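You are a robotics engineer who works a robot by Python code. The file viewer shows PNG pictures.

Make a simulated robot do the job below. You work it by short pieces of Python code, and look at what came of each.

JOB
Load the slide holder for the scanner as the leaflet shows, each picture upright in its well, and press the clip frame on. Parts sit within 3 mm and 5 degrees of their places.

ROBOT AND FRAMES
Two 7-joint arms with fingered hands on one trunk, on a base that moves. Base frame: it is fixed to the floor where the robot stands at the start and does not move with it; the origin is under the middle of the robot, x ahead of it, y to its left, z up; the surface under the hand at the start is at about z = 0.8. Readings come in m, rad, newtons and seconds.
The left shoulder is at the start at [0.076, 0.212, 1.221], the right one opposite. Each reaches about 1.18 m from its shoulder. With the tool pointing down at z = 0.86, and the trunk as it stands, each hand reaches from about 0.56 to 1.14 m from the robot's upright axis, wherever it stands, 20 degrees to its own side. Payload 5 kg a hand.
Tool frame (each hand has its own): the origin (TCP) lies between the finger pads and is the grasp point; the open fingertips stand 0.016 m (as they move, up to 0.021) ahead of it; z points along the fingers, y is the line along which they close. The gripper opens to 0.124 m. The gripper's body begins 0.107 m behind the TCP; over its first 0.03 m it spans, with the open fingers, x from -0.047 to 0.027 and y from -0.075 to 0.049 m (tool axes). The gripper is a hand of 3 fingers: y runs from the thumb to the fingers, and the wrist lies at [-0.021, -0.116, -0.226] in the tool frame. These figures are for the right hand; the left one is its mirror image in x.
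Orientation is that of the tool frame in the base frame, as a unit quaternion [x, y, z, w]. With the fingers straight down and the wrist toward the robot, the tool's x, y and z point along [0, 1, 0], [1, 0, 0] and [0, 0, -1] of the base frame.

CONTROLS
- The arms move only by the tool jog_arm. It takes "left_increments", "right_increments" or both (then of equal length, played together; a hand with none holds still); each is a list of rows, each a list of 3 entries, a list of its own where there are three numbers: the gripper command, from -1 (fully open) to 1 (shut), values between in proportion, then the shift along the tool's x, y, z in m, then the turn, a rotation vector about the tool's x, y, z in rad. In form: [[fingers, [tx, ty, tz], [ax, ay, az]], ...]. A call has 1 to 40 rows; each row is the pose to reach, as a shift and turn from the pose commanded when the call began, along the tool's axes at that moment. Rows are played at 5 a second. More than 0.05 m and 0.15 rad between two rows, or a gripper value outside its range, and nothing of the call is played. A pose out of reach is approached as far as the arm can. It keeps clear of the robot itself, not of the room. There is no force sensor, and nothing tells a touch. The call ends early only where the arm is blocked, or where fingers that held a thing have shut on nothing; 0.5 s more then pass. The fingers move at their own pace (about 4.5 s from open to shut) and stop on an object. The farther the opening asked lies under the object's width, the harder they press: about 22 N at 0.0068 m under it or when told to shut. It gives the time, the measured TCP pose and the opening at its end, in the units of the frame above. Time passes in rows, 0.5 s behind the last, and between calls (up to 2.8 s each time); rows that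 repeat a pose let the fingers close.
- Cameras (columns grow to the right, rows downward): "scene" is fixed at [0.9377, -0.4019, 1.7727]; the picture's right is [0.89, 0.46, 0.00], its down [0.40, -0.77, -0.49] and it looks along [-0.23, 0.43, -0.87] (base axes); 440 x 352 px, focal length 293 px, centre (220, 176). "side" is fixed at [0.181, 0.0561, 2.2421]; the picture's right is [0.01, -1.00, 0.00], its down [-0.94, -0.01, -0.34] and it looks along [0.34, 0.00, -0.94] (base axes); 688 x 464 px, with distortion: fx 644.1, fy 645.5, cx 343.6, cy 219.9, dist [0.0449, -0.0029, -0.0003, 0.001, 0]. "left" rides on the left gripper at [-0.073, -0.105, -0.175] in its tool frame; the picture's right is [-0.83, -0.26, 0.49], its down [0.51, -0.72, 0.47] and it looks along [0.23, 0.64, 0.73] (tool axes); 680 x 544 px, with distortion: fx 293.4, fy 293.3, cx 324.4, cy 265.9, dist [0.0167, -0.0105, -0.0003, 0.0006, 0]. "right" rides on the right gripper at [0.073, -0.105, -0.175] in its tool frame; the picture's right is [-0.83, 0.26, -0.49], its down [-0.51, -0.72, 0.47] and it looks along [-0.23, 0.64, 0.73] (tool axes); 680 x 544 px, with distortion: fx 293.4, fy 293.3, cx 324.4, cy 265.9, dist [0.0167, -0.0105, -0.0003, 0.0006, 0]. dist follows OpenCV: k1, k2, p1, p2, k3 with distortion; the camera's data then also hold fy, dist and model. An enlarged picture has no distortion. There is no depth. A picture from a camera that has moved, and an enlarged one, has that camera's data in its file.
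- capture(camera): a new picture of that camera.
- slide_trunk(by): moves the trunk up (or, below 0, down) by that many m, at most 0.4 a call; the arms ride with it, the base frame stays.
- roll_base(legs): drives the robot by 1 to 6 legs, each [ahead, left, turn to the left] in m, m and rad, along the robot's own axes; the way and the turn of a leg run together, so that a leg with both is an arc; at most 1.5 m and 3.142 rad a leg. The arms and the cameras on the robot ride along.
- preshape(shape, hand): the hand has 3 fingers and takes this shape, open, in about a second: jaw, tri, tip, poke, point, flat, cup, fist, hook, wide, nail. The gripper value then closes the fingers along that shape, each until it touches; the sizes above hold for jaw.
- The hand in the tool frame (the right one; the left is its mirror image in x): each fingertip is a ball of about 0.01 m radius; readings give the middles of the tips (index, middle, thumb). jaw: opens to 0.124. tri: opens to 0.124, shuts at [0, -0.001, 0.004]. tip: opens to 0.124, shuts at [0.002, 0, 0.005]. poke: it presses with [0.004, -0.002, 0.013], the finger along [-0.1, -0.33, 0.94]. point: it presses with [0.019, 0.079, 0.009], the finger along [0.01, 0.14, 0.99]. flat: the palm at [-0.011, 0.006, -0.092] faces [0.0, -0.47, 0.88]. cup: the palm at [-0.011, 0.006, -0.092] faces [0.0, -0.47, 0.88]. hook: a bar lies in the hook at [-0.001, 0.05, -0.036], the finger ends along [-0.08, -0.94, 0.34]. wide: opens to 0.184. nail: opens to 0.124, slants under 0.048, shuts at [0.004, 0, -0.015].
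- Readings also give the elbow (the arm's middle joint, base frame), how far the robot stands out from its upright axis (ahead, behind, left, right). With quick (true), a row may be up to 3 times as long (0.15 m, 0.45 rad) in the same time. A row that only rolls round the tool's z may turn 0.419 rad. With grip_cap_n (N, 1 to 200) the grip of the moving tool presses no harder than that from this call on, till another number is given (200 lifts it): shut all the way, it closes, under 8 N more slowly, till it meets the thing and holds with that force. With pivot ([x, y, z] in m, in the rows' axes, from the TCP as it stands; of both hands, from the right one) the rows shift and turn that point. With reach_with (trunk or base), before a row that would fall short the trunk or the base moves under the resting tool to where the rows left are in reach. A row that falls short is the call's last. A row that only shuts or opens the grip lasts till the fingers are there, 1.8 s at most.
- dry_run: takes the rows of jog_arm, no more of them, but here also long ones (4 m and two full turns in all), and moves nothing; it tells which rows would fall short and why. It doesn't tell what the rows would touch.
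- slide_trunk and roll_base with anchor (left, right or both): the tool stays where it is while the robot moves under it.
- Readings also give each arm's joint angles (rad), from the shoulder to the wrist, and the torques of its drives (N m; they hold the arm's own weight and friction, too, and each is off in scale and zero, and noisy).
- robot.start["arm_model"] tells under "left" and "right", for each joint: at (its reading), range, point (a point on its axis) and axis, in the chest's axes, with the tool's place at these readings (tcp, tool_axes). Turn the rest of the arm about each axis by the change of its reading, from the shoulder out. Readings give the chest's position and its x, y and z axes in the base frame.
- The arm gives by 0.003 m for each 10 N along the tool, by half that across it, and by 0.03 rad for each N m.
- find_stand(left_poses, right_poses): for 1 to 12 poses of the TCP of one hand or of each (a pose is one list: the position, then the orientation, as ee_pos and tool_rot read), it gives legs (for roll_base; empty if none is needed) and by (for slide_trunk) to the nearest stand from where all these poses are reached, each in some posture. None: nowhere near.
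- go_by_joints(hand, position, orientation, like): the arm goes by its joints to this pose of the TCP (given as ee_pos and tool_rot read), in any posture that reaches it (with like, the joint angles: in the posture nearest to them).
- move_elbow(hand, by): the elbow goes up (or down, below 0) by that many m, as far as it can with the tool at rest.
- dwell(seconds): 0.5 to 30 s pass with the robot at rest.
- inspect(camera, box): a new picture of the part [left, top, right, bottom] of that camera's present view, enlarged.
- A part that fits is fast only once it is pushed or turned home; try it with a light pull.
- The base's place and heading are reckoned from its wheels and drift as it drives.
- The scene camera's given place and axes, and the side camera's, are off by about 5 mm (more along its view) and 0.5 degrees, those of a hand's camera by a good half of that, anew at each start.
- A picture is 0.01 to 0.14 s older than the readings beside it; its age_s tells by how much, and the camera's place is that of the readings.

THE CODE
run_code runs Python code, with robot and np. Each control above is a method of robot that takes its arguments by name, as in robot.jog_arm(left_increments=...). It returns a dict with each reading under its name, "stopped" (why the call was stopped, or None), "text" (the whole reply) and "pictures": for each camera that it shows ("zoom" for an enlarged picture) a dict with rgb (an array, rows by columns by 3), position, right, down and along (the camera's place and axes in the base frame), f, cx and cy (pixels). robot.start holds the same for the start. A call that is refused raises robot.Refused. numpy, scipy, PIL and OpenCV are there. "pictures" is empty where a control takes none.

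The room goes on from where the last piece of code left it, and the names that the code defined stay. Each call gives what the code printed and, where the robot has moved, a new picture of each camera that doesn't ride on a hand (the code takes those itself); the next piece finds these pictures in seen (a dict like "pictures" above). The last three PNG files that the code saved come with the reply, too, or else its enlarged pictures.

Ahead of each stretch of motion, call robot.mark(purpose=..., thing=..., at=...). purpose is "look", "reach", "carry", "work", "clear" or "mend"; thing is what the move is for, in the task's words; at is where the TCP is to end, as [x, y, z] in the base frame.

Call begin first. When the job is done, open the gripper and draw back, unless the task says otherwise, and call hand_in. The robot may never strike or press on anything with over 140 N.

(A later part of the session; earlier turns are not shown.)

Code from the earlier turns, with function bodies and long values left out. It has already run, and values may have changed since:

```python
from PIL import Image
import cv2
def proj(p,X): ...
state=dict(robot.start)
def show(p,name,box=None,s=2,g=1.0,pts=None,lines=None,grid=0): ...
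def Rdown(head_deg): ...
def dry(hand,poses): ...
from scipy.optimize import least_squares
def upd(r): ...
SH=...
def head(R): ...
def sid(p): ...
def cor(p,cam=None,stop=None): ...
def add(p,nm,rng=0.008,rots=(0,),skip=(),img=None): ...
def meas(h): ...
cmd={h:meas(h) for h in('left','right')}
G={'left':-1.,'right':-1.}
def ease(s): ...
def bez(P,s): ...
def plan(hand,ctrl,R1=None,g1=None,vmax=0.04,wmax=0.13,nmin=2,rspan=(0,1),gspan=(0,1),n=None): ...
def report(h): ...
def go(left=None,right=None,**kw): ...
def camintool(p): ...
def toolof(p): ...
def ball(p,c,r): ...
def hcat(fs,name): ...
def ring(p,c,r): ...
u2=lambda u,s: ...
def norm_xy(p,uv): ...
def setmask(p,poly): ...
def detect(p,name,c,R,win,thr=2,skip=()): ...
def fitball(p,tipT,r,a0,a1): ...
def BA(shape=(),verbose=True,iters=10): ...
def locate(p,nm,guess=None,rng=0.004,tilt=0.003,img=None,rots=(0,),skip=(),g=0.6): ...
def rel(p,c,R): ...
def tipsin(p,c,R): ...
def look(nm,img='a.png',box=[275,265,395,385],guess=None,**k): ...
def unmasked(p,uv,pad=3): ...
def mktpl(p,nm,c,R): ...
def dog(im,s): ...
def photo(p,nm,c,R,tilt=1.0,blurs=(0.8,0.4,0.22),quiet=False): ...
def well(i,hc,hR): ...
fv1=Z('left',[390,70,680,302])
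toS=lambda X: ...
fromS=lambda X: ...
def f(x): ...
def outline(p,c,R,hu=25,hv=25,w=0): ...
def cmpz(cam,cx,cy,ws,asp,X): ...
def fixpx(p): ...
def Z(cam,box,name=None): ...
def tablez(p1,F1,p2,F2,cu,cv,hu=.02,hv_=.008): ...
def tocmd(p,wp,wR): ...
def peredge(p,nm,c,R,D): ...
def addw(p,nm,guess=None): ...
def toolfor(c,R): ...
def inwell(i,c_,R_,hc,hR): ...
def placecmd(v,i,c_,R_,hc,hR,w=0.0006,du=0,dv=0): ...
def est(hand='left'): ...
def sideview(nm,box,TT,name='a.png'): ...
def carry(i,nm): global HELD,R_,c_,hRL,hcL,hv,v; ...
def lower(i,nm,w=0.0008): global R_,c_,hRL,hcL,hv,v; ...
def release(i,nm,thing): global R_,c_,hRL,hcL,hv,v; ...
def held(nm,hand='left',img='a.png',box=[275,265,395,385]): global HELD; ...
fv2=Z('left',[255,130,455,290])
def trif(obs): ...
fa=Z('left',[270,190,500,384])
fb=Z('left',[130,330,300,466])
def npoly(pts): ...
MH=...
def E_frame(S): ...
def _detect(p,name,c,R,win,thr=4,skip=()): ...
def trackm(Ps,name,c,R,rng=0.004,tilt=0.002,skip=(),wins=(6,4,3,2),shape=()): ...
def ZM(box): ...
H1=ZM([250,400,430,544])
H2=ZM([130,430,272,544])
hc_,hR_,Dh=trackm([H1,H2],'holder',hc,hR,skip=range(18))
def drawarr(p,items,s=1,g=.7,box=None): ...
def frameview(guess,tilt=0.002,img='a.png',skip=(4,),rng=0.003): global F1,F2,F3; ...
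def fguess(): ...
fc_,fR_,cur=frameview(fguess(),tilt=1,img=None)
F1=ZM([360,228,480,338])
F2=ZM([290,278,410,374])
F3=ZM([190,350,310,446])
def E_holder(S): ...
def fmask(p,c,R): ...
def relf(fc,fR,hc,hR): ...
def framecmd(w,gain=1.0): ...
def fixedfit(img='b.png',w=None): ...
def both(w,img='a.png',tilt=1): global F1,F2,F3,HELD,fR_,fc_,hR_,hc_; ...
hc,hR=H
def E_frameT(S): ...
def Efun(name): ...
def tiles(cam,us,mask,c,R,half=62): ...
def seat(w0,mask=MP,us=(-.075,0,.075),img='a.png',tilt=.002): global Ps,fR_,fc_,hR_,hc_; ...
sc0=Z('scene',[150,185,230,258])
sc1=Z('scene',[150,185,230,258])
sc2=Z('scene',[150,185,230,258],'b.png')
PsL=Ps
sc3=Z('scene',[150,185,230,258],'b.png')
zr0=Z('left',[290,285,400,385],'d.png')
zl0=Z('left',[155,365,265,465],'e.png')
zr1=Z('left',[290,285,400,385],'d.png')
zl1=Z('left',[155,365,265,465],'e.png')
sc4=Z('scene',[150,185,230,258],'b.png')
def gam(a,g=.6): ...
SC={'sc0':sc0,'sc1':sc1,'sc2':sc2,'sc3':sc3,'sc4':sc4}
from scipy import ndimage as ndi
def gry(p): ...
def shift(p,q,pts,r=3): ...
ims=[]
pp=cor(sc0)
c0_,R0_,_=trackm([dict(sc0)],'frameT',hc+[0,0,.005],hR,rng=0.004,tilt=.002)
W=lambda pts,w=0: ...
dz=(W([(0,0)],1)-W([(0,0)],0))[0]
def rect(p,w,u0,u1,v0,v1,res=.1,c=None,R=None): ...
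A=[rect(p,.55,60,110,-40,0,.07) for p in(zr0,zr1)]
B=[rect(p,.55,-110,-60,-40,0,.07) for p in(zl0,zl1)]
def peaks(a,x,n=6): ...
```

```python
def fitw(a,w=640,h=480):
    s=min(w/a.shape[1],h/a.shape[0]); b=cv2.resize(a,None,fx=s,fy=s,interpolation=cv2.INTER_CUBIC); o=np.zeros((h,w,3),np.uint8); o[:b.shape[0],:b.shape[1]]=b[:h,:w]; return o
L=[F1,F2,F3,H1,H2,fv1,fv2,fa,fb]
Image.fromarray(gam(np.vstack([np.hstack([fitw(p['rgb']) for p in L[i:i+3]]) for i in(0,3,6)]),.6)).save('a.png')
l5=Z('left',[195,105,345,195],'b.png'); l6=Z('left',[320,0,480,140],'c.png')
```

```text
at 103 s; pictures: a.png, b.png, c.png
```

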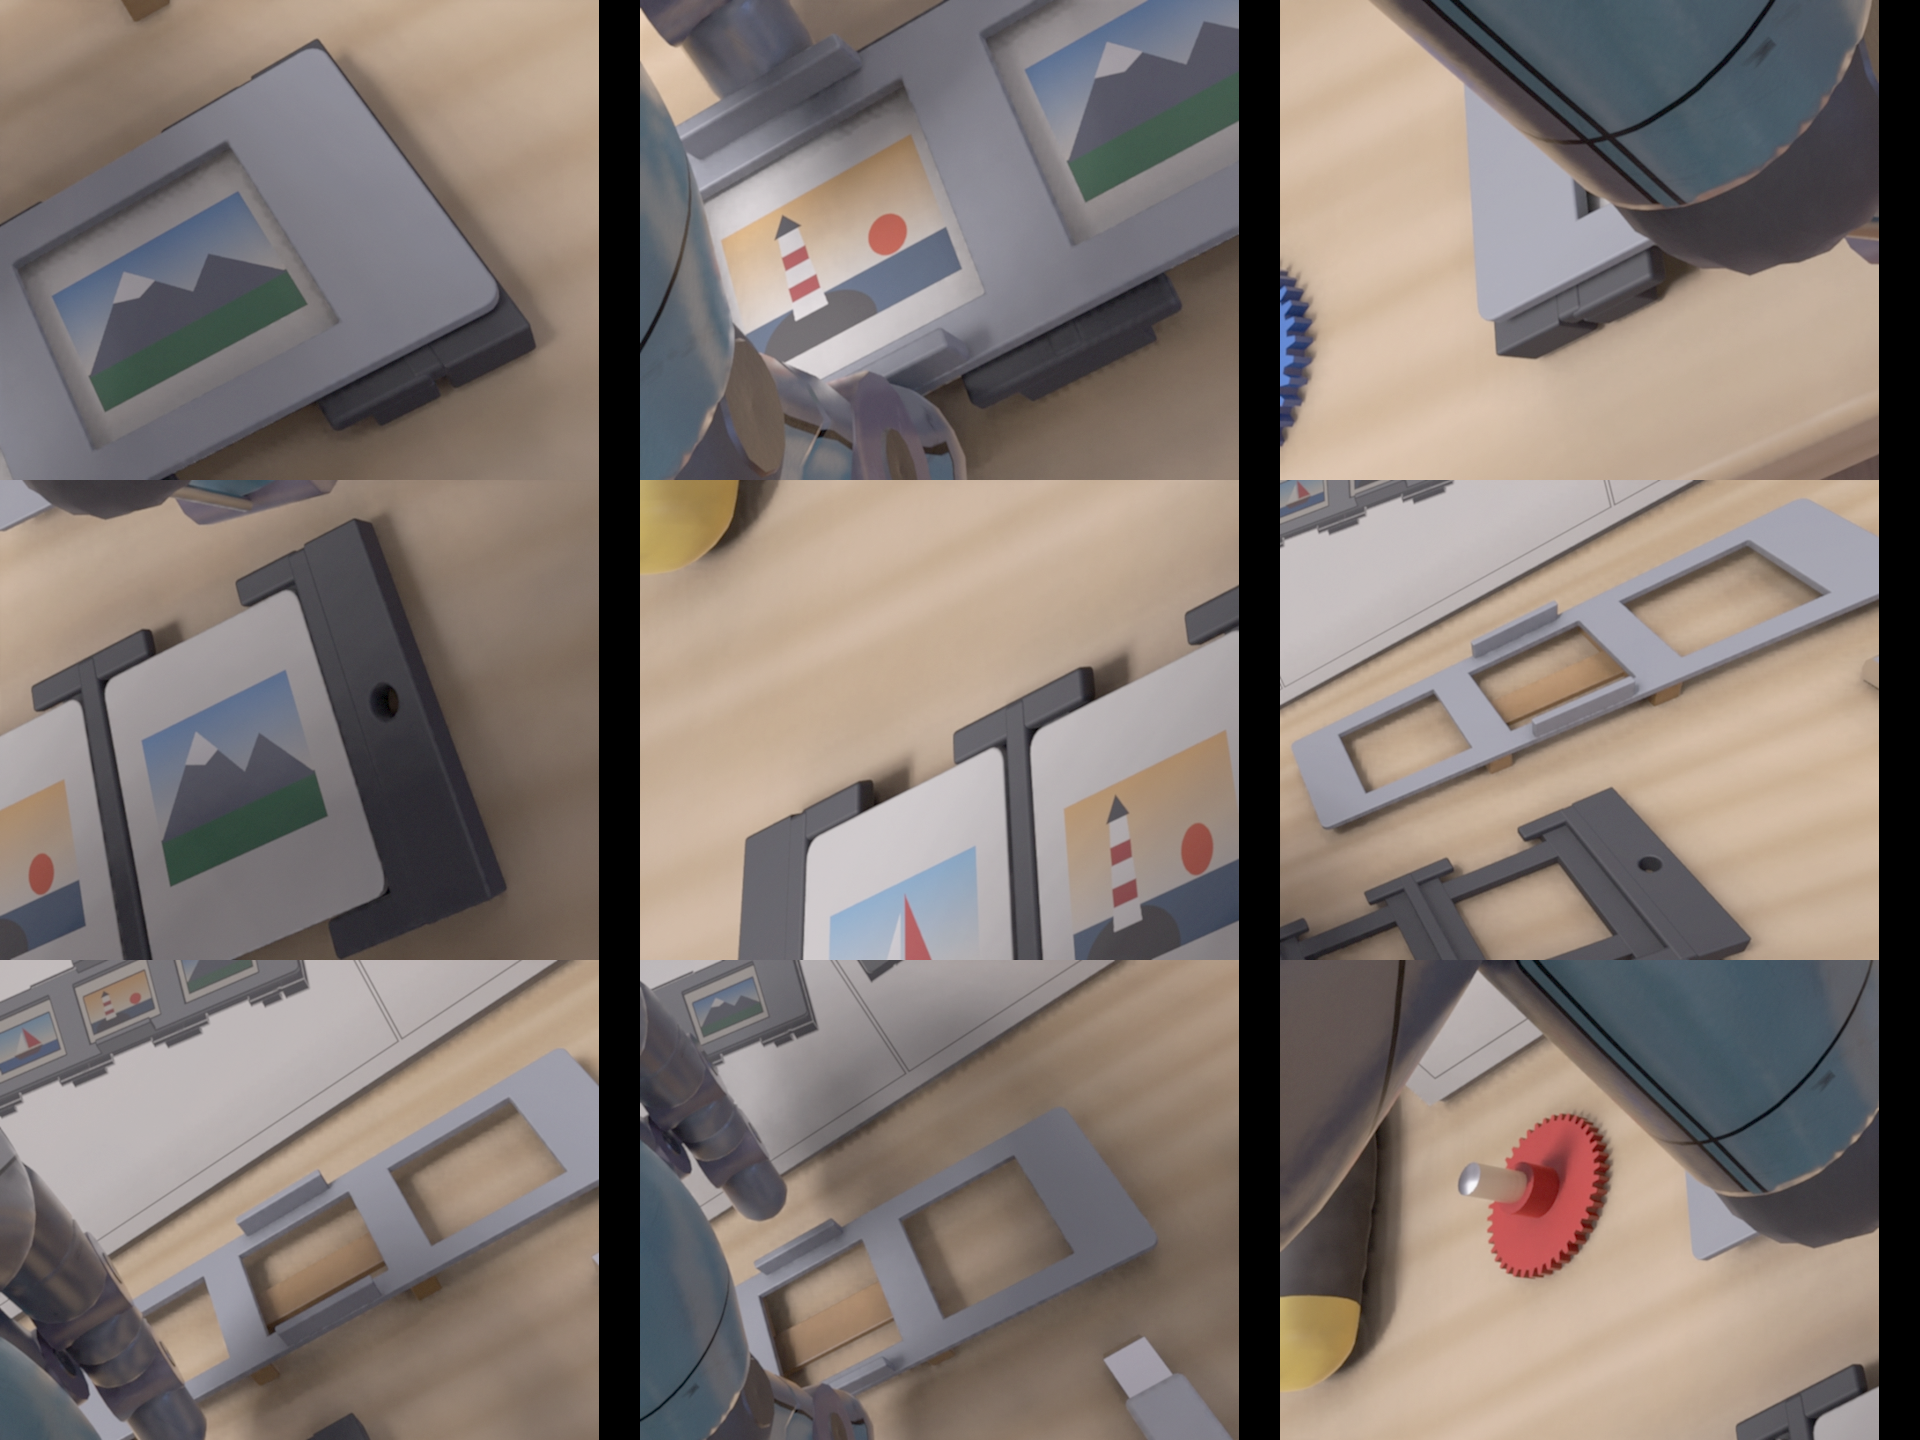

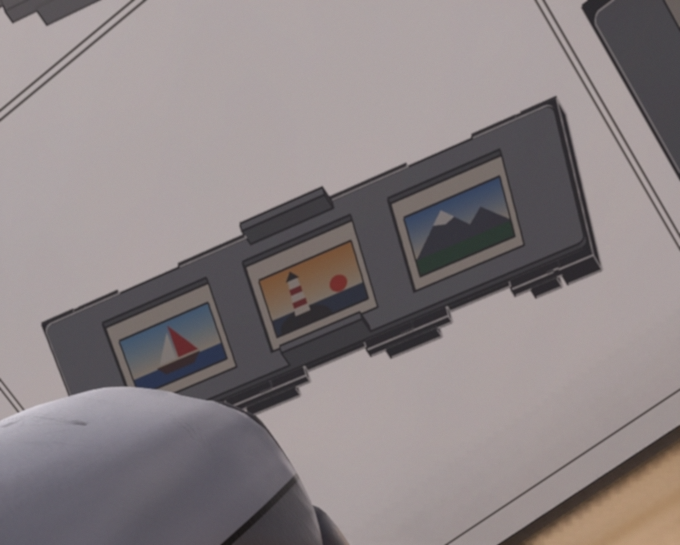

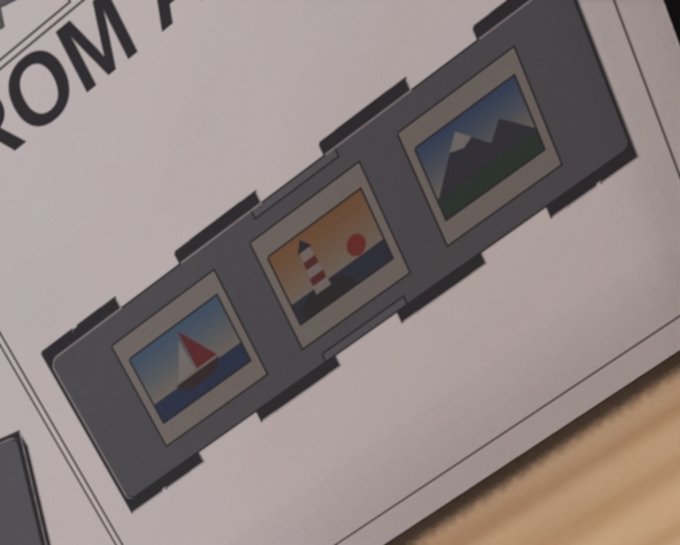

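```python
def pk(a,x,lo,hi,sg):
    a=np.log(a+8); d=sg*ndi.gaussian_filter1d(a,2.5,order=1); ok=(x>=lo)&(x<=hi); j=np.argmax(np.where(ok,d,-9)); j=min(max(j,1),len(d)-2)
    return x[j]+(x[1]-x[0])*0.5*(d[j-1]-d[j+1])/(d[j-1]-2*d[j]+d[j+1])
def gapR(p):
    c=(cor(p)['position']-hc_)@hR*1000; x=np.arange(-20,-40,-.05); a=rect(p,.55,86,91,-40,-20,.05).mean((1,2))
    e3=pk(a,x,-37,-31,1); e2=pk(a,x,e3+2.5,e3+4.5,-1); e1=pk(a,x,e2+4.6,e2+7,-1); sl=abs(c[1]+27)/c[2]
    print('R: v frame-holder %.3f slope %.3f -> h %.2f'%(e1-e2,sl,(e1-e2-4)/sl))
def gapL(p):
    c=(cor(p)['position']-hc_)@hR*1000; x=np.arange(-90,-68,.05); a=rect(p,.55,-90,-68,-10,-6,.05).mean((0,2))
    e0=pk(a,x,-84,-72,1); e1=pk(a,x,e0-7,e0-3.3,-1); e2=pk(a,x,e0,e0+4,-1); sl=abs(c[0]+77)/c[2]
    print('L: window-picture %.3f slope %.3f -> h over slide %.2f'%(e1-e2,sl,-(e1-e2+2.6)/sl))
for p in(zr0,zr1): gapR(p)
for p in(zl0,zl1): gapL(p)
p0,R0=cmd['left']; tgt=p0-[0,0,0.007]
robot.mark(purpose='work',thing='clip frame (press home over the right peg)',at=list(map(float,tgt)))
r=go(left=plan('left',[tgt],n=4))
zr2=Z('left',[290,285,400,385],'d.png'); zl2=Z('left',[150,367,260,467],'e.png'); sc5=Z('scene',[150,185,230,258],'b.png')
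gapR(zr2); gapL(zl2)
A=[rect(p,.55,60,110,-40,5,.08) for p in(zr0,zr1,zr2)]; B=[rect(p,.55,-110,-60,-40,0,.08) for p in(zl0,zl1,zl2)]
Image.fromarray(gam(np.vstack([np.hstack(A),np.hstack(B)]),.6)).save('a.png')
```

```text
R: v frame-holder 5.199 slope 0.408 -> h 2.94
R: v frame-holder 5.172 slope 0.422 -> h 2.78
L: window-picture -6.126 slope 1.149 -> h over slide 3.07
L: window-picture -6.483 slope 1.195 -> h over slide 3.25
left t 103.9 pos [ 0.6956 -0.2175  0.8265] err mm [ 1.6 -0.3 16.3] rot err mrad [-11.6 -16.4  -1.5] w 0.0 tips [[-0.0044, -0.0013, 0.0028], [0.0134, -0.005, -0.0558], [-0.0089, -0.0054, -0.0482]] elbow [0.3737, 0.1295, 0.8553] q [1.131, 0.25, -0.862, 1.925, 0.098, -1.777, 1.016] tq [15.24, 0.2, -0.05, -1.34, 1.89, -1.49, -0.09] chest [0.0546, -0.1708, 1.2303]
R: v frame-holder 5.217 slope 0.433 -> h 2.81
L: window-picture -6.541 slope 1.203 -> h over slide 3.28
at 104 s; pictures: scene, side, e.png, b.png, a.png
```

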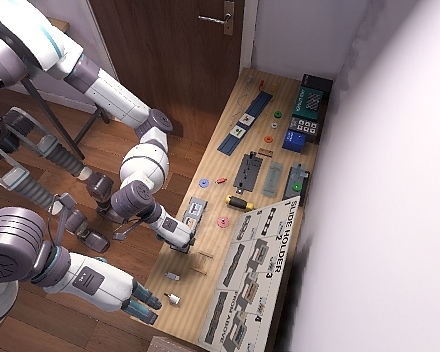

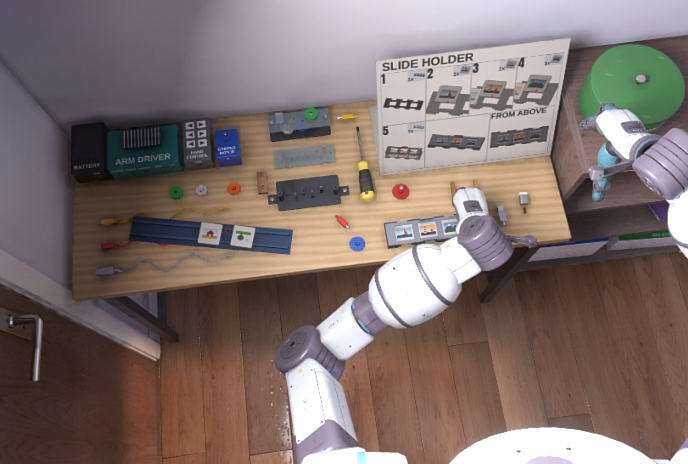

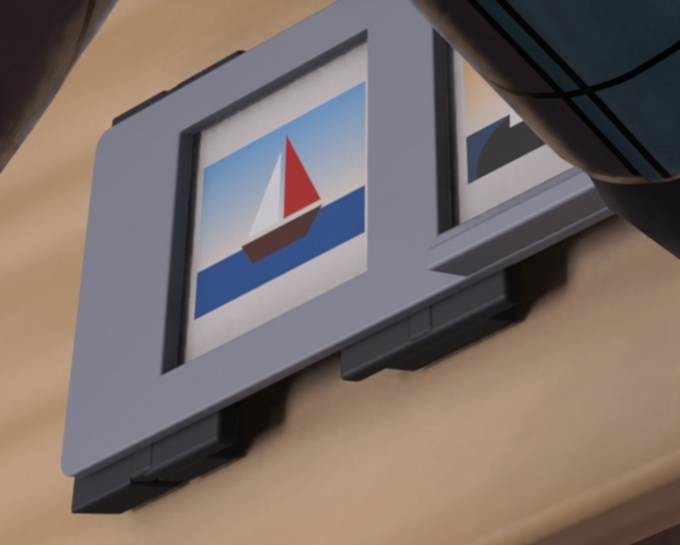

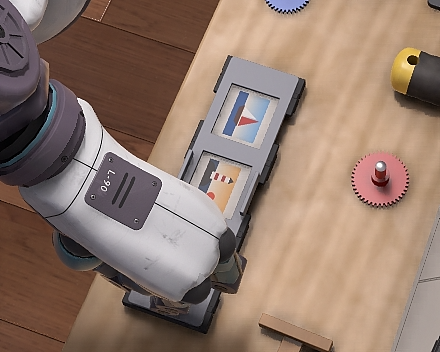

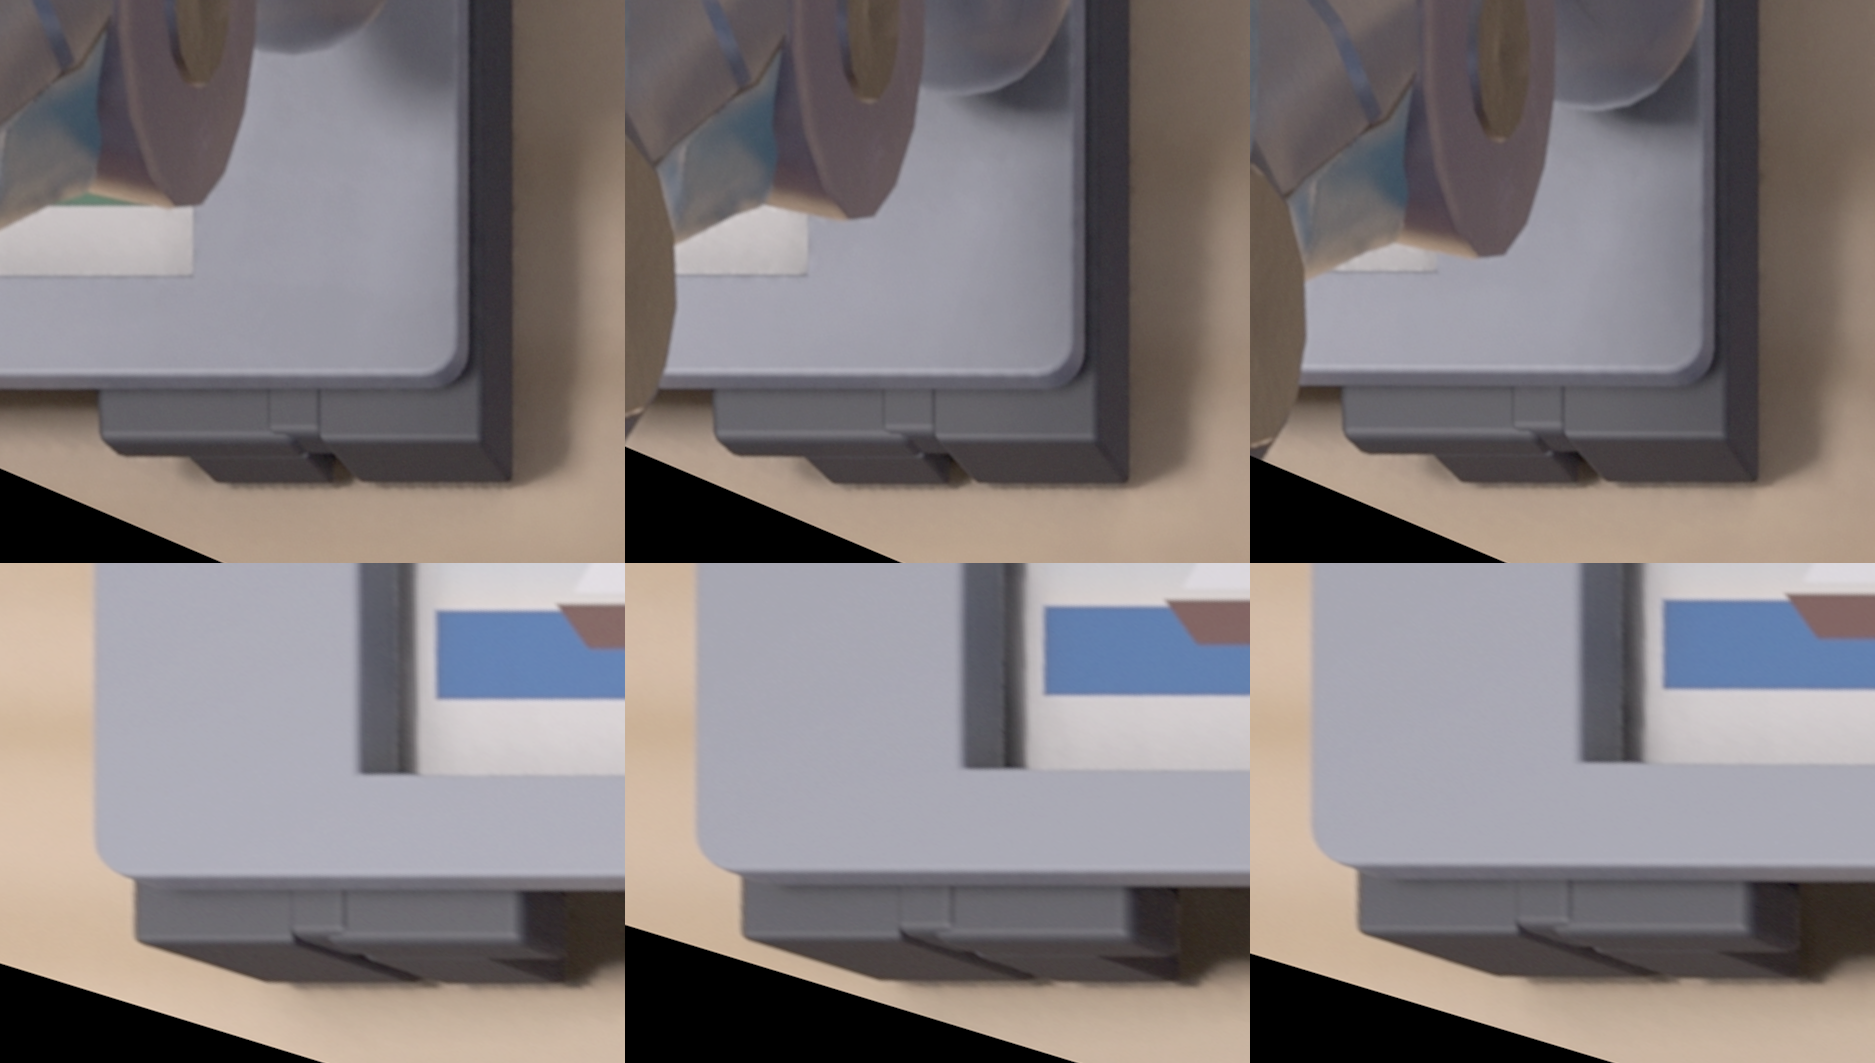

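```python
p0,R0=cmd['left']
mid=fc_+np.array([-0.0002,-0.0005,0])@hR.T; mid[2]=0.864
robot.mark(purpose='reach',thing='clip frame (its tabs, for a light pull)',at=[float(mid[0]),float(mid[1]),0.819])
r=go(left=plan('left',[np.array([p0[0],p0[1],0.858]),np.array([p0[0],p0[1],0.866]),mid],n=8))
r=upd(robot.preshape(shape='tip',hand='left')); G['left']=-1; report('left')
```

```text
left t 105.9 pos [ 0.6828 -0.131   0.864 ] err mm [0.8 1.  0. ] rot err mrad [-1.3 -1.5 -4.3] w 0.0 tips [[-0.0032, 0.0018, 0.0036], [0.0134, -0.005, -0.0558], [-0.0079, -0.0043, -0.0504]] elbow [0.36, 0.1978, 0.8666] q [1.119, 0.387, -0.756, 2.068, 0.213, -1.838, 0.955] tq [35.07, -0.08, 10.94, 8.31, -1.08, 0.53, 0.18] chest [0.0578, -0.1715, 1.2321]
left t 106.8 pos [ 0.6829 -0.1313  0.8637] err mm [ 0.9  0.7 -0.3] rot err mrad [ 0.  -0.  -2.8] w 0.1112 tips [[-0.0007, 0.0635, 0.0059], [0.0134, -0.005, -0.0558], [-0.0007, -0.0685, 0.0028]] elbow [0.3607, 0.199, 0.8713] q [1.121, 0.386, -0.757, 2.066, 0.211, -1.84, 0.955] tq [35.17, -1.96, 11.09, 9.34, -1.0, 0.49, 0.4] chest [0.0578, -0.1717, 1.2321]
at 107 s; pictures: scene, side
```

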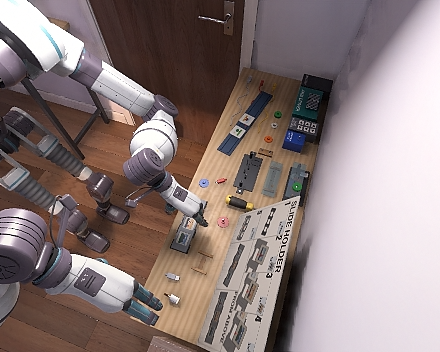

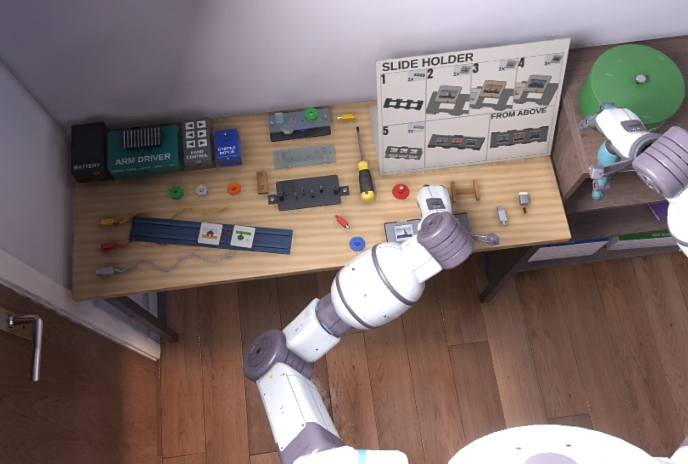

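```python
seat((3.6,3.6),mask=MH,img=None)
tg=fc_+np.array([-0.0002,-0.0005,0.0076])@hR.T
pc_,Rc_=tocmd(Ps[0],tg,Rdown(head(fR_))); print(pc_,cmd['left'][0])
pg=np.array([pc_[0],pc_[1],np.clip(pc_[2],0.8185,0.820)])
assert np.linalg.norm(pg[:2]-mid[:2])<0.003
r=go(left=plan('left',[pg+[0,0,0.03],pg],g1=-0.04,n=12,gspan=(0,.6)))
seat((3.6,3.6),mask=MH); P0=Ps
sp0=Z('scene',[150,185,230,258],'b.png'); sd0=Z('side',[372,190,489,268],'c.png')
```

```text
left frameT [ 0.6822 -0.1313  0.8128] head 8.14 normal [0.0039 0.0064] [18, 60, 69] 0.49 {}
left holder [ 0.6824 -0.1311  0.8083] head 8.24 normal [-0.0002  0.0013] [9, 14, 17] 0.13 {}
frame in holder [ 0.1  -0.23  4.5 ] [-0.27 -0.25 -0.1 ] ends [[0.1, -0.07, 4.1], [0.1, -0.39, 4.91]]
  tcp in obj mm [ 0.18 -1.12 55.92] tips [[0.9, 62.4, 49.9], [-13.3, -6.0, 111.7], [0.8, -69.6, 53.2]] yaw diff -0.05
[ 0.6823 -0.1317  0.8202] [ 0.682 -0.132  0.864]
left t 110.7 pos [ 0.6824 -0.1321  0.8201] err mm [ 0.1 -0.4  0.1] rot err mrad [ 0.  -0.  -2.8] w 0.065 tips [[0.0001, 0.042, 0.0047], [0.0136, -0.0036, -0.0574], [-0.0007, -0.0436, 0.0043]] elbow [0.3403, 0.2032, 0.8564] q [1.072, 0.403, -0.785, 2.032, 0.176, -1.756, 0.974] tq [33.2, -0.38, 10.66, 9.05, -1.16, 0.59, 0.26] chest [0.0579, -0.1717, 1.232]
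left frameT [ 0.6823 -0.1312  0.8136] head 8.22 normal [0.0026 0.003 ] [10, 41, 66] 0.48 {}
left holder [ 0.6824 -0.1311  0.8095] head 8.24 normal [-0.0005  0.0007] [5, 10, 14] 0.30 {}
frame in holder [ 0.08 -0.1   4.13] [-0.19 -0.11 -0.01] ends [[0.08, -0.08, 3.96], [0.08, -0.12, 4.3]]
  tcp in obj mm [ 0.56 -0.79 11.2 ] tips [[0.5, 41.2, 6.4], [-13.0, -4.2, 68.6], [1.2, -44.4, 7.0]] yaw diff -0.07
at 111 s; pictures: scene, side, a.png, b.png, c.png
```

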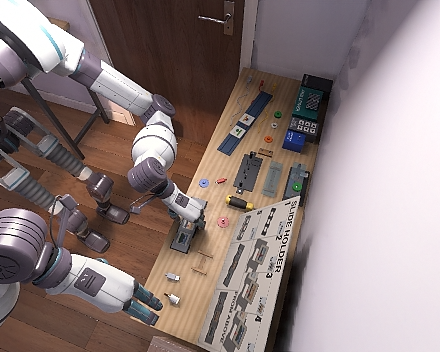

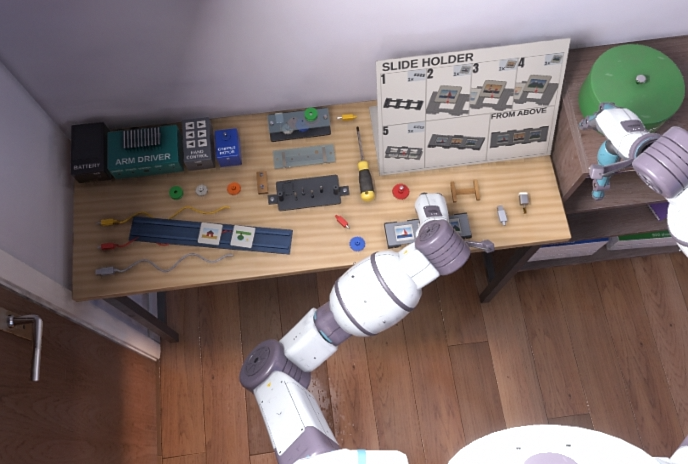

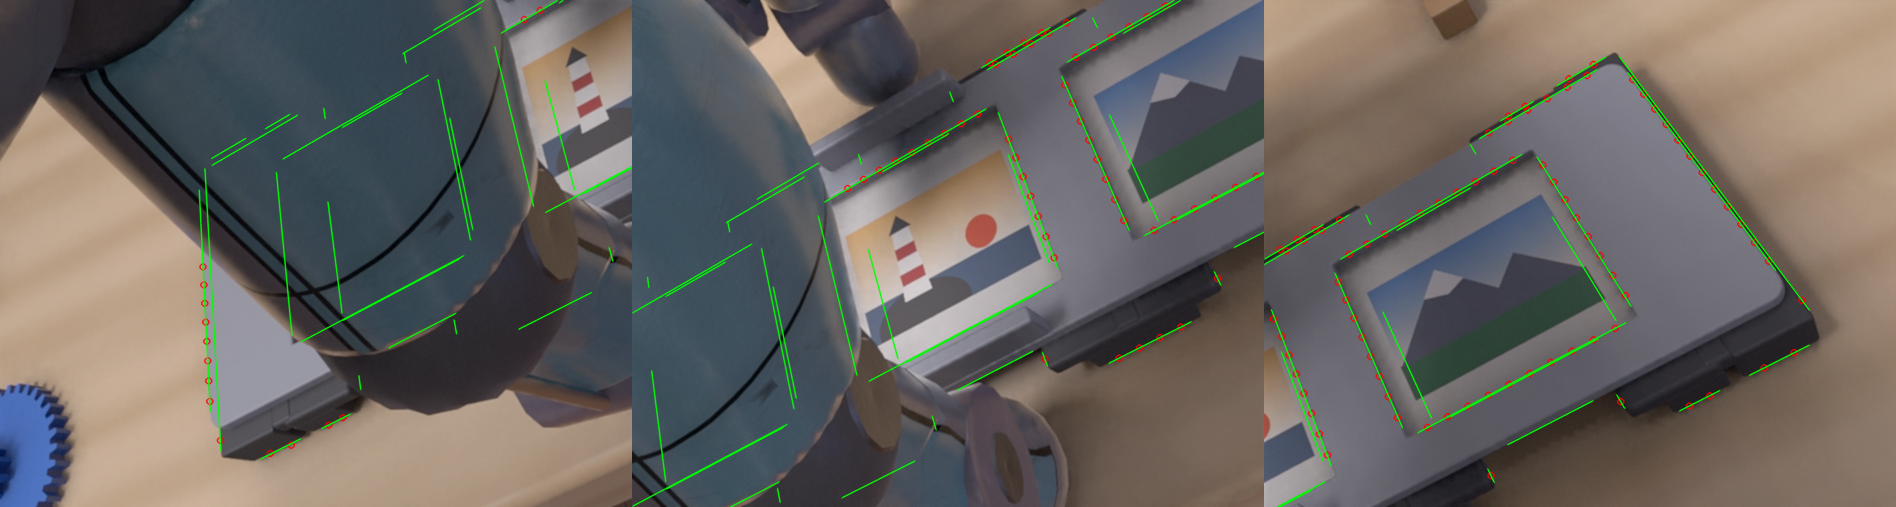

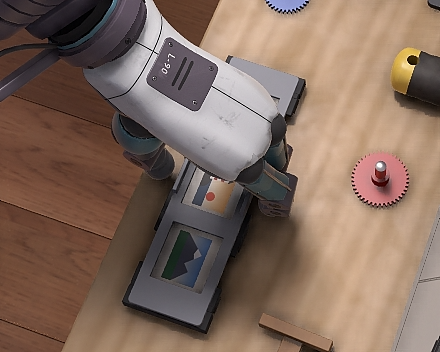

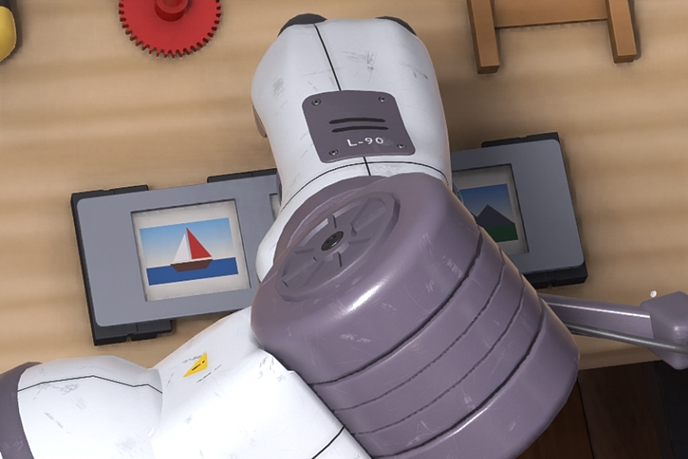

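```python
p0,R0=cmd['left']; pg=p0+0.001*hR[:,1]+[0,0,0.0004]
robot.mark(purpose='work',thing='clip frame (light pull to check that it holds)',at=list(map(float,pg+[0,0,.004])))
r=go(left=[(0.05,pg,R0)]+[(0.24,pg,R0)]*3,grip_cap_n=5)
seat((3.8,3.8),mask=MH,img=None); P1=Ps; print(state['left_width'])
Image.fromarray(np.hstack([p['rgb'] for p in P1])).save('a.png')
```

```text
left t 112.6 pos [ 0.6832 -0.1311  0.8201] err mm [-0.1  0.5 -0.3] rot err mrad [ 0.  -0.  -2.8] w 0.0489 tips [[0.0002, 0.0339, 0.005], [0.0136, -0.0048, -0.0659], [-0.0005, -0.037, 0.0031]] elbow [0.3444, 0.2051, 0.8577] q [1.072, 0.403, -0.785, 2.03, 0.176, -1.754, 0.972] tq [33.7, -0.22, 10.58, 8.4, -1.17, 0.28, 0.26] chest [0.0578, -0.1717, 1.232]
left frameT [ 0.6812 -0.1328  0.8125] head 8.15 normal [0.0024 0.001 ] [11, 40, 66] 0.47 {}
left holder [ 0.6813 -0.1327  0.8083] head 8.12 normal [-0.0001 -0.0001] [5, 10, 15] 0.08 {}
frame in holder [ 0.07 -0.1   4.11] [-0.15 -0.04  0.03] ends [[0.07, -0.14, 4.04], [0.07, -0.05, 4.18]]
  tcp in obj mm [ 0.15  0.28 11.49] tips [[-0.1, 34.2, 6.4], [-13.4, -4.4, 77.4], [0.7, -36.7, 8.5]] yaw diff 0.10
0.0489
at 113 s; pictures: scene, side
```

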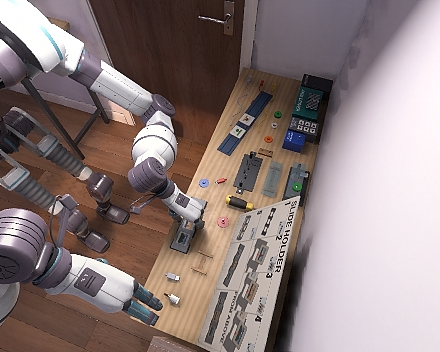

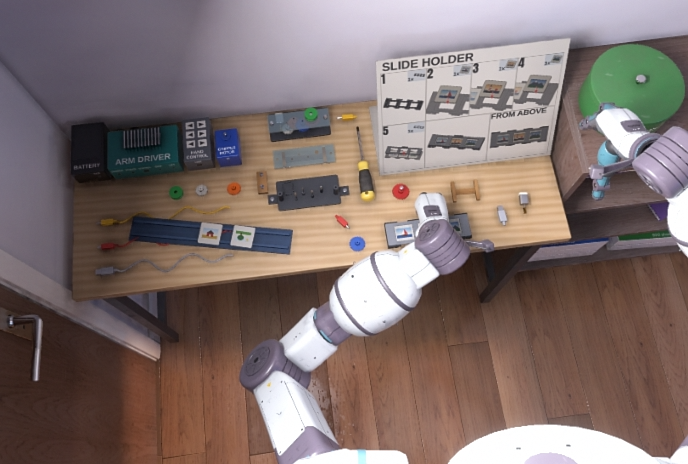

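```python
sp1=Z('scene',[150,185,230,258],'b.png'); wl1=Z('left',[215,360,315,440],'d.png'); wr1=Z('left',[370,240,490,336],'e.png')
r=go(left=plan('left',[pg+[0,0,.004]],n=4))
sp2=Z('scene',[150,185,230,258],'b.png'); wl2=Z('left',[215,360,315,440],'d.png'); wr2=Z('left',[370,240,490,336],'e.png')
hc_keep=hc.copy(); hc=hc+[0,0,.003]
try: seat((4,4),mask=MH,img=None); P2=Ps
finally: hc=hc_keep
Image.fromarray(gam(np.vstack([np.hstack([wl1['rgb'],wr1['rgb']]),np.hstack([wl2['rgb'],wr2['rgb']])]),.7)).save('f.png')
Image.fromarray(cv2.resize(np.hstack([sp1['rgb'],sp2['rgb']]),None,fx=2,fy=2,interpolation=cv2.INTER_CUBIC)).save('g.png')
```

```text
left t 113.6 pos [ 0.684  -0.1337  0.8246] err mm [ 0.7 -2.1  0.2] rot err mrad [ 0.  -0.  -2.8] w 0.0495 tips [[-0.0013, 0.0324, 0.0045], [0.0121, -0.0037, -0.068], [-0.0005, -0.037, 0.0031]] elbow [0.3426, 0.2041, 0.8583] q [1.077, 0.4, -0.784, 2.032, 0.178, -1.761, 0.97] tq [34.5, -1.01, 11.29, 9.83, -1.06, 0.53, 0.3] chest [0.058, -0.1718, 1.232]
left frameT [ 0.6833 -0.1324  0.8163] head 7.85 normal [-0.0138  0.0019] [9, 39, 66] 0.47 {}
left holder [ 0.6835 -0.1323  0.8122] head 7.84 normal [-0.0131  0.0012] [5, 10, 14] 0.91 {}
frame in holder [ 0.07 -0.14  4.12] [ 0.03 -0.05  0.01] ends [[0.07, -0.15, 4.04], [0.07, -0.13, 4.2]]
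  tcp in obj mm [ 0.06  0.57 11.64] tips [[1.1, 32.9, 6.7], [-11.8, -2.3, 79.7], [0.8, -36.5, 9.0]] yaw diff 0.36
at 114 s; pictures: scene, side, e.png, f.png, g.png
```

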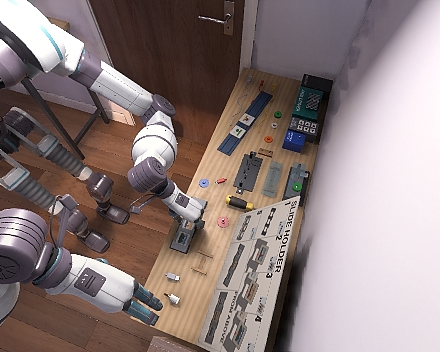

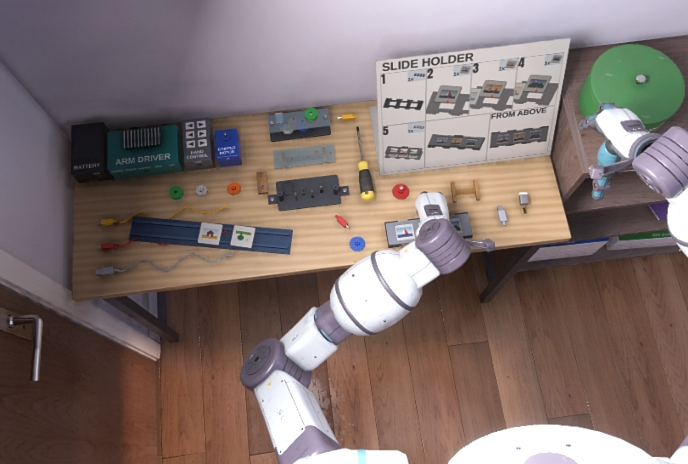

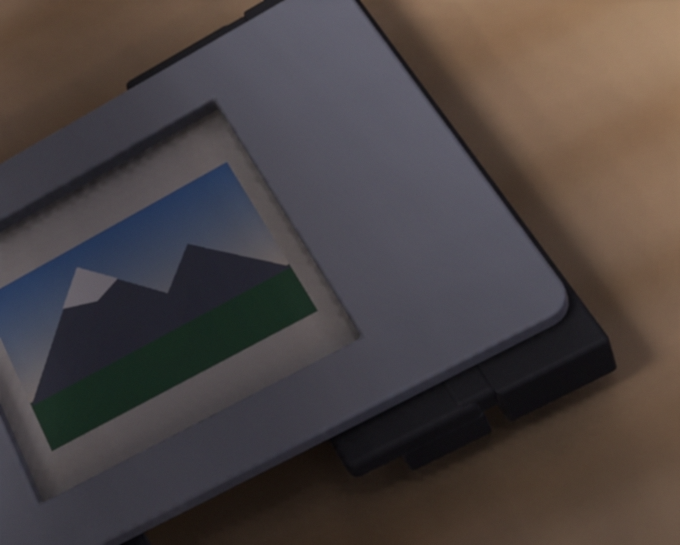

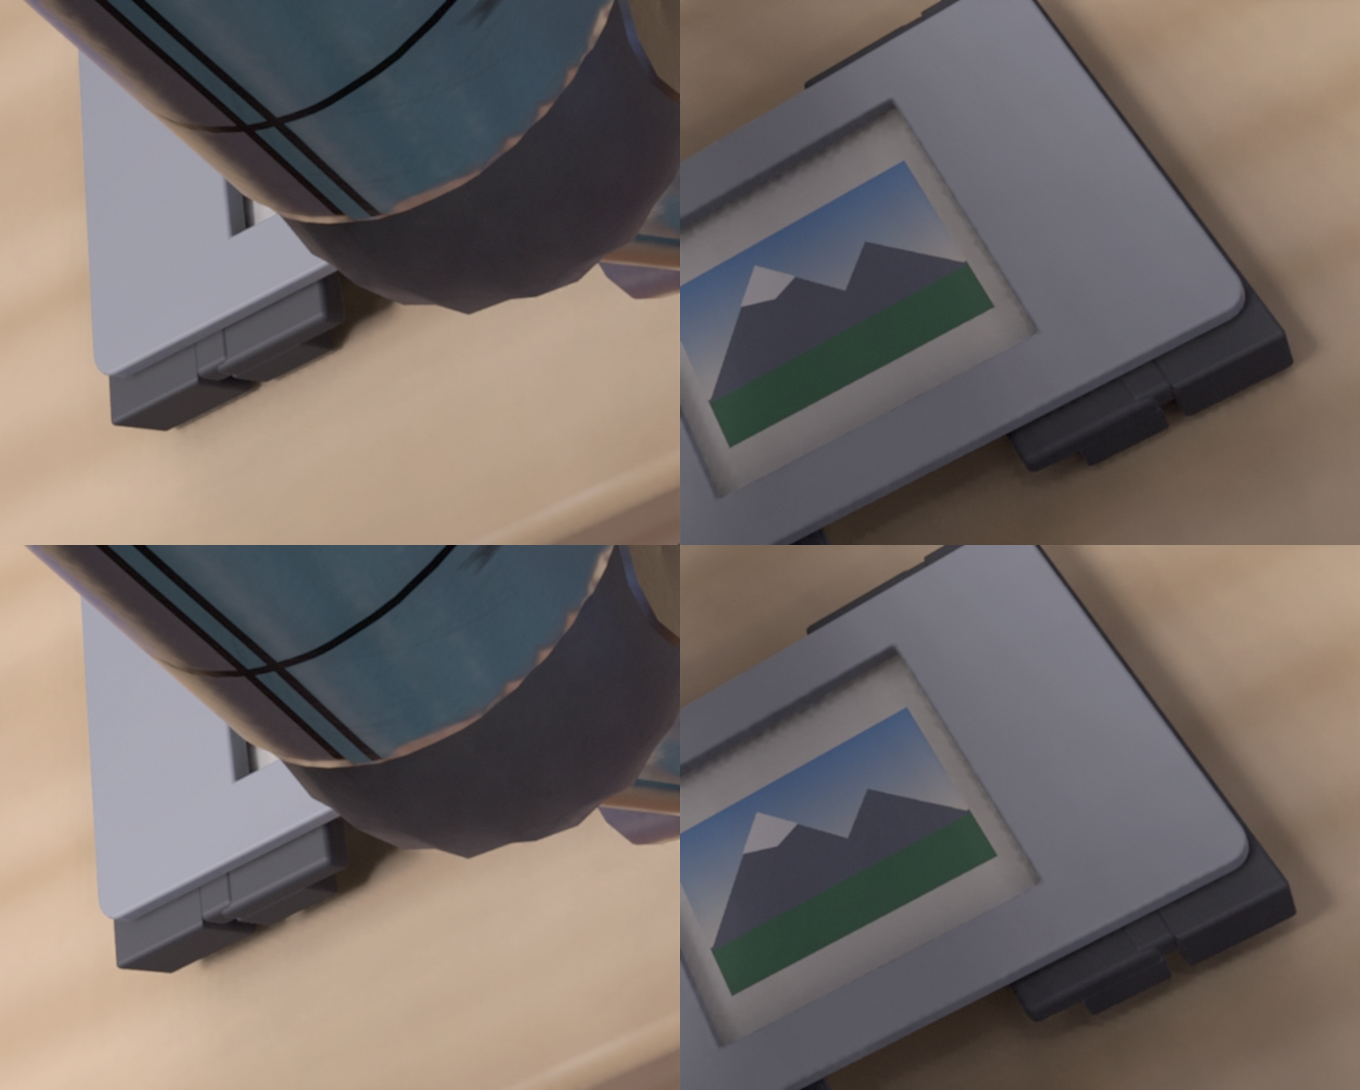

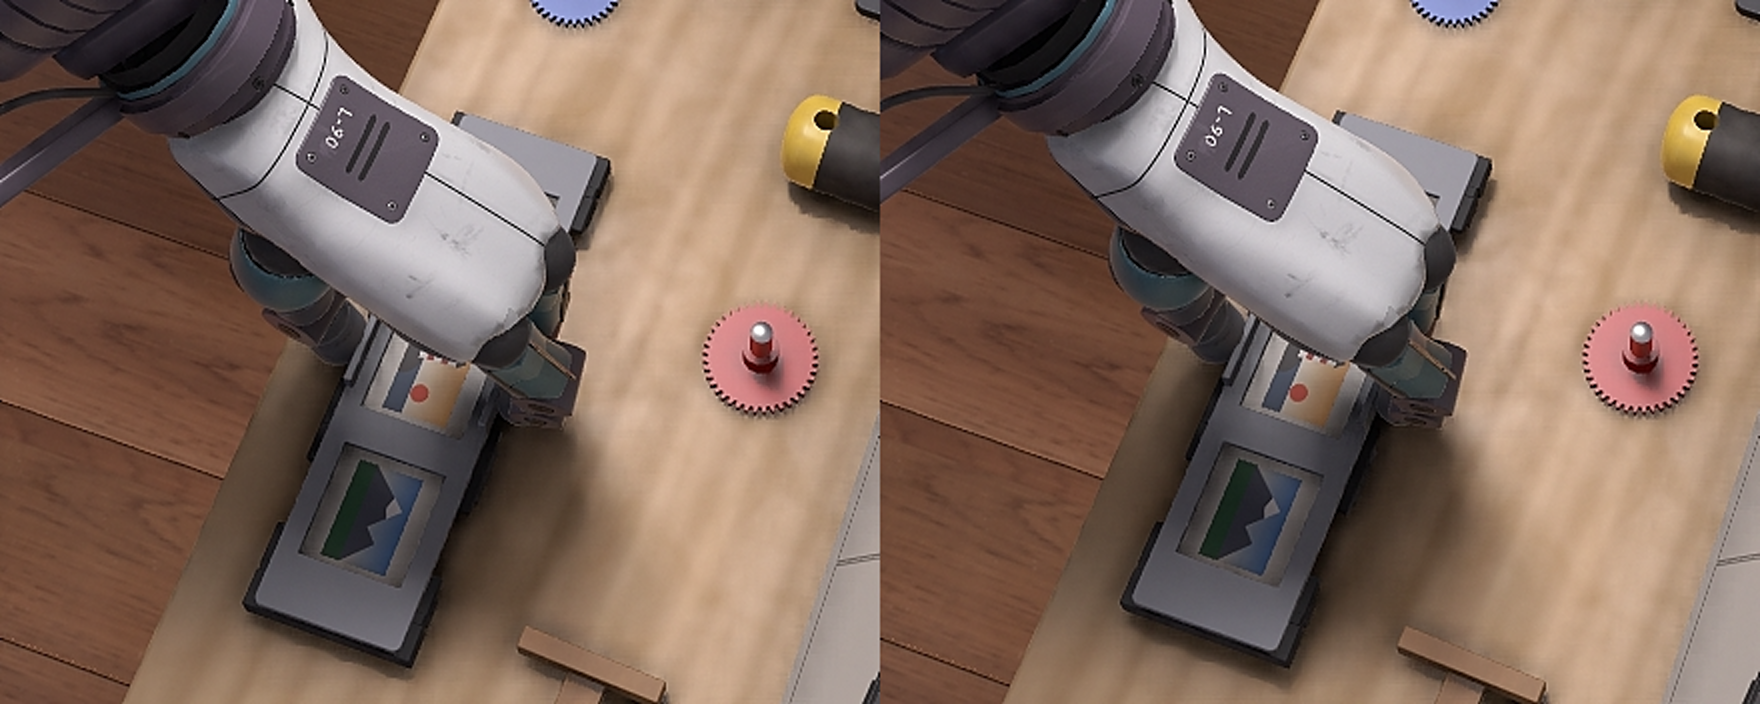

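```python
pd_=pg-[0,0,0.0004]
robot.mark(purpose='carry',thing='slide holder (set back on the table)',at=list(map(float,pd_)))
r=go(left=plan('left',[pd_],n=3))
end=np.array([0.645,0.03,0.99])
robot.mark(purpose='clear',thing='slide holder',at=list(map(float,end)))
rel_=[(-0.06,pd_,R0)]*3
G['left']=-0.06
up=plan('left',[pd_+[0,0,.07],pd_+[0,0,.14],end],g1=-0.7,n=12,gspan=(.25,1))
print(dry('left',rel_+up)['text'])
r=go(left=rel_)
print(state['left_width'])
assert state['left_width']>0.059
r=go(left=up,grip_cap_n=200)
zf=Z('side',[372,190,489,268],'a.png'); zs=Z('scene',[150,185,230,258],'b.png'); zz=Z('side',[360,30,590,262],'c.png')
```

```text
left t 114.5 pos [ 0.684  -0.1314  0.8207] err mm [0.7 0.2 0.7] rot err mrad [ 0.  -0.  -2.8] w 0.0495 tips [[-0.0011, 0.0343, 0.0056], [0.0121, -0.0037, -0.068], [-0.0005, -0.037, 0.0031]] elbow [0.3418, 0.2024, 0.8575] q [1.072, 0.401, -0.784, 2.03, 0.176, -1.754, 0.97] tq [33.14, -0.28, 10.88, 9.44, -1.0, 0.36, 0.33] chest [0.0579, -0.1717, 1.232]
every row is in reach
left fingertips at the last pose, as now bent (base frame): [[0.679, 0.033, 0.985], [0.64, 0.041, 1.058], [0.609, 0.024, 0.986]]
every row is in reach
left fingertips at the last pose, as now bent (base frame): [[0.679, 0.033, 0.985], [0.64, 0.041, 1.058], [0.609, 0.024, 0.986]]
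left t 116.2 pos [ 0.6838 -0.1313  0.8205] err mm [0.5 0.3 0.5] rot err mrad [ 0.  -0.  -2.8] w 0.0659 tips [[-0.0004, 0.0422, 0.0054], [0.0128, -0.0036, -0.057], [0.0, -0.0443, 0.0041]] elbow [0.3418, 0.2024, 0.8575] q [1.07, 0.401, -0.784, 2.03, 0.176, -1.754, 0.97] tq [33.23, -0.35, 10.76, 9.63, -1.2, 0.44, 0.19] chest [0.0579, -0.1717, 1.232]
0.0659
left t 119.1 pos [0.646  0.0286 0.9892] err mm [ 1.  -1.4 -0.8] rot err mrad [ 0.  -0.  -4.3] w 0.1062 tips [[-0.0005, 0.0625, 0.0048], [0.0128, -0.0036, -0.057], [-0.0006, -0.0629, 0.0047]] elbow [0.3405, 0.372, 0.9917] q [1.278, 0.801, -0.639, 2.276, 0.679, -1.848, 1.028] tq [31.85, 8.67, 13.97, 2.65, -1.0, 0.35, 0.19] chest [0.058, -0.1718, 1.2321]
at 119 s; pictures: scene, side, a.png, b.png, c.png
```

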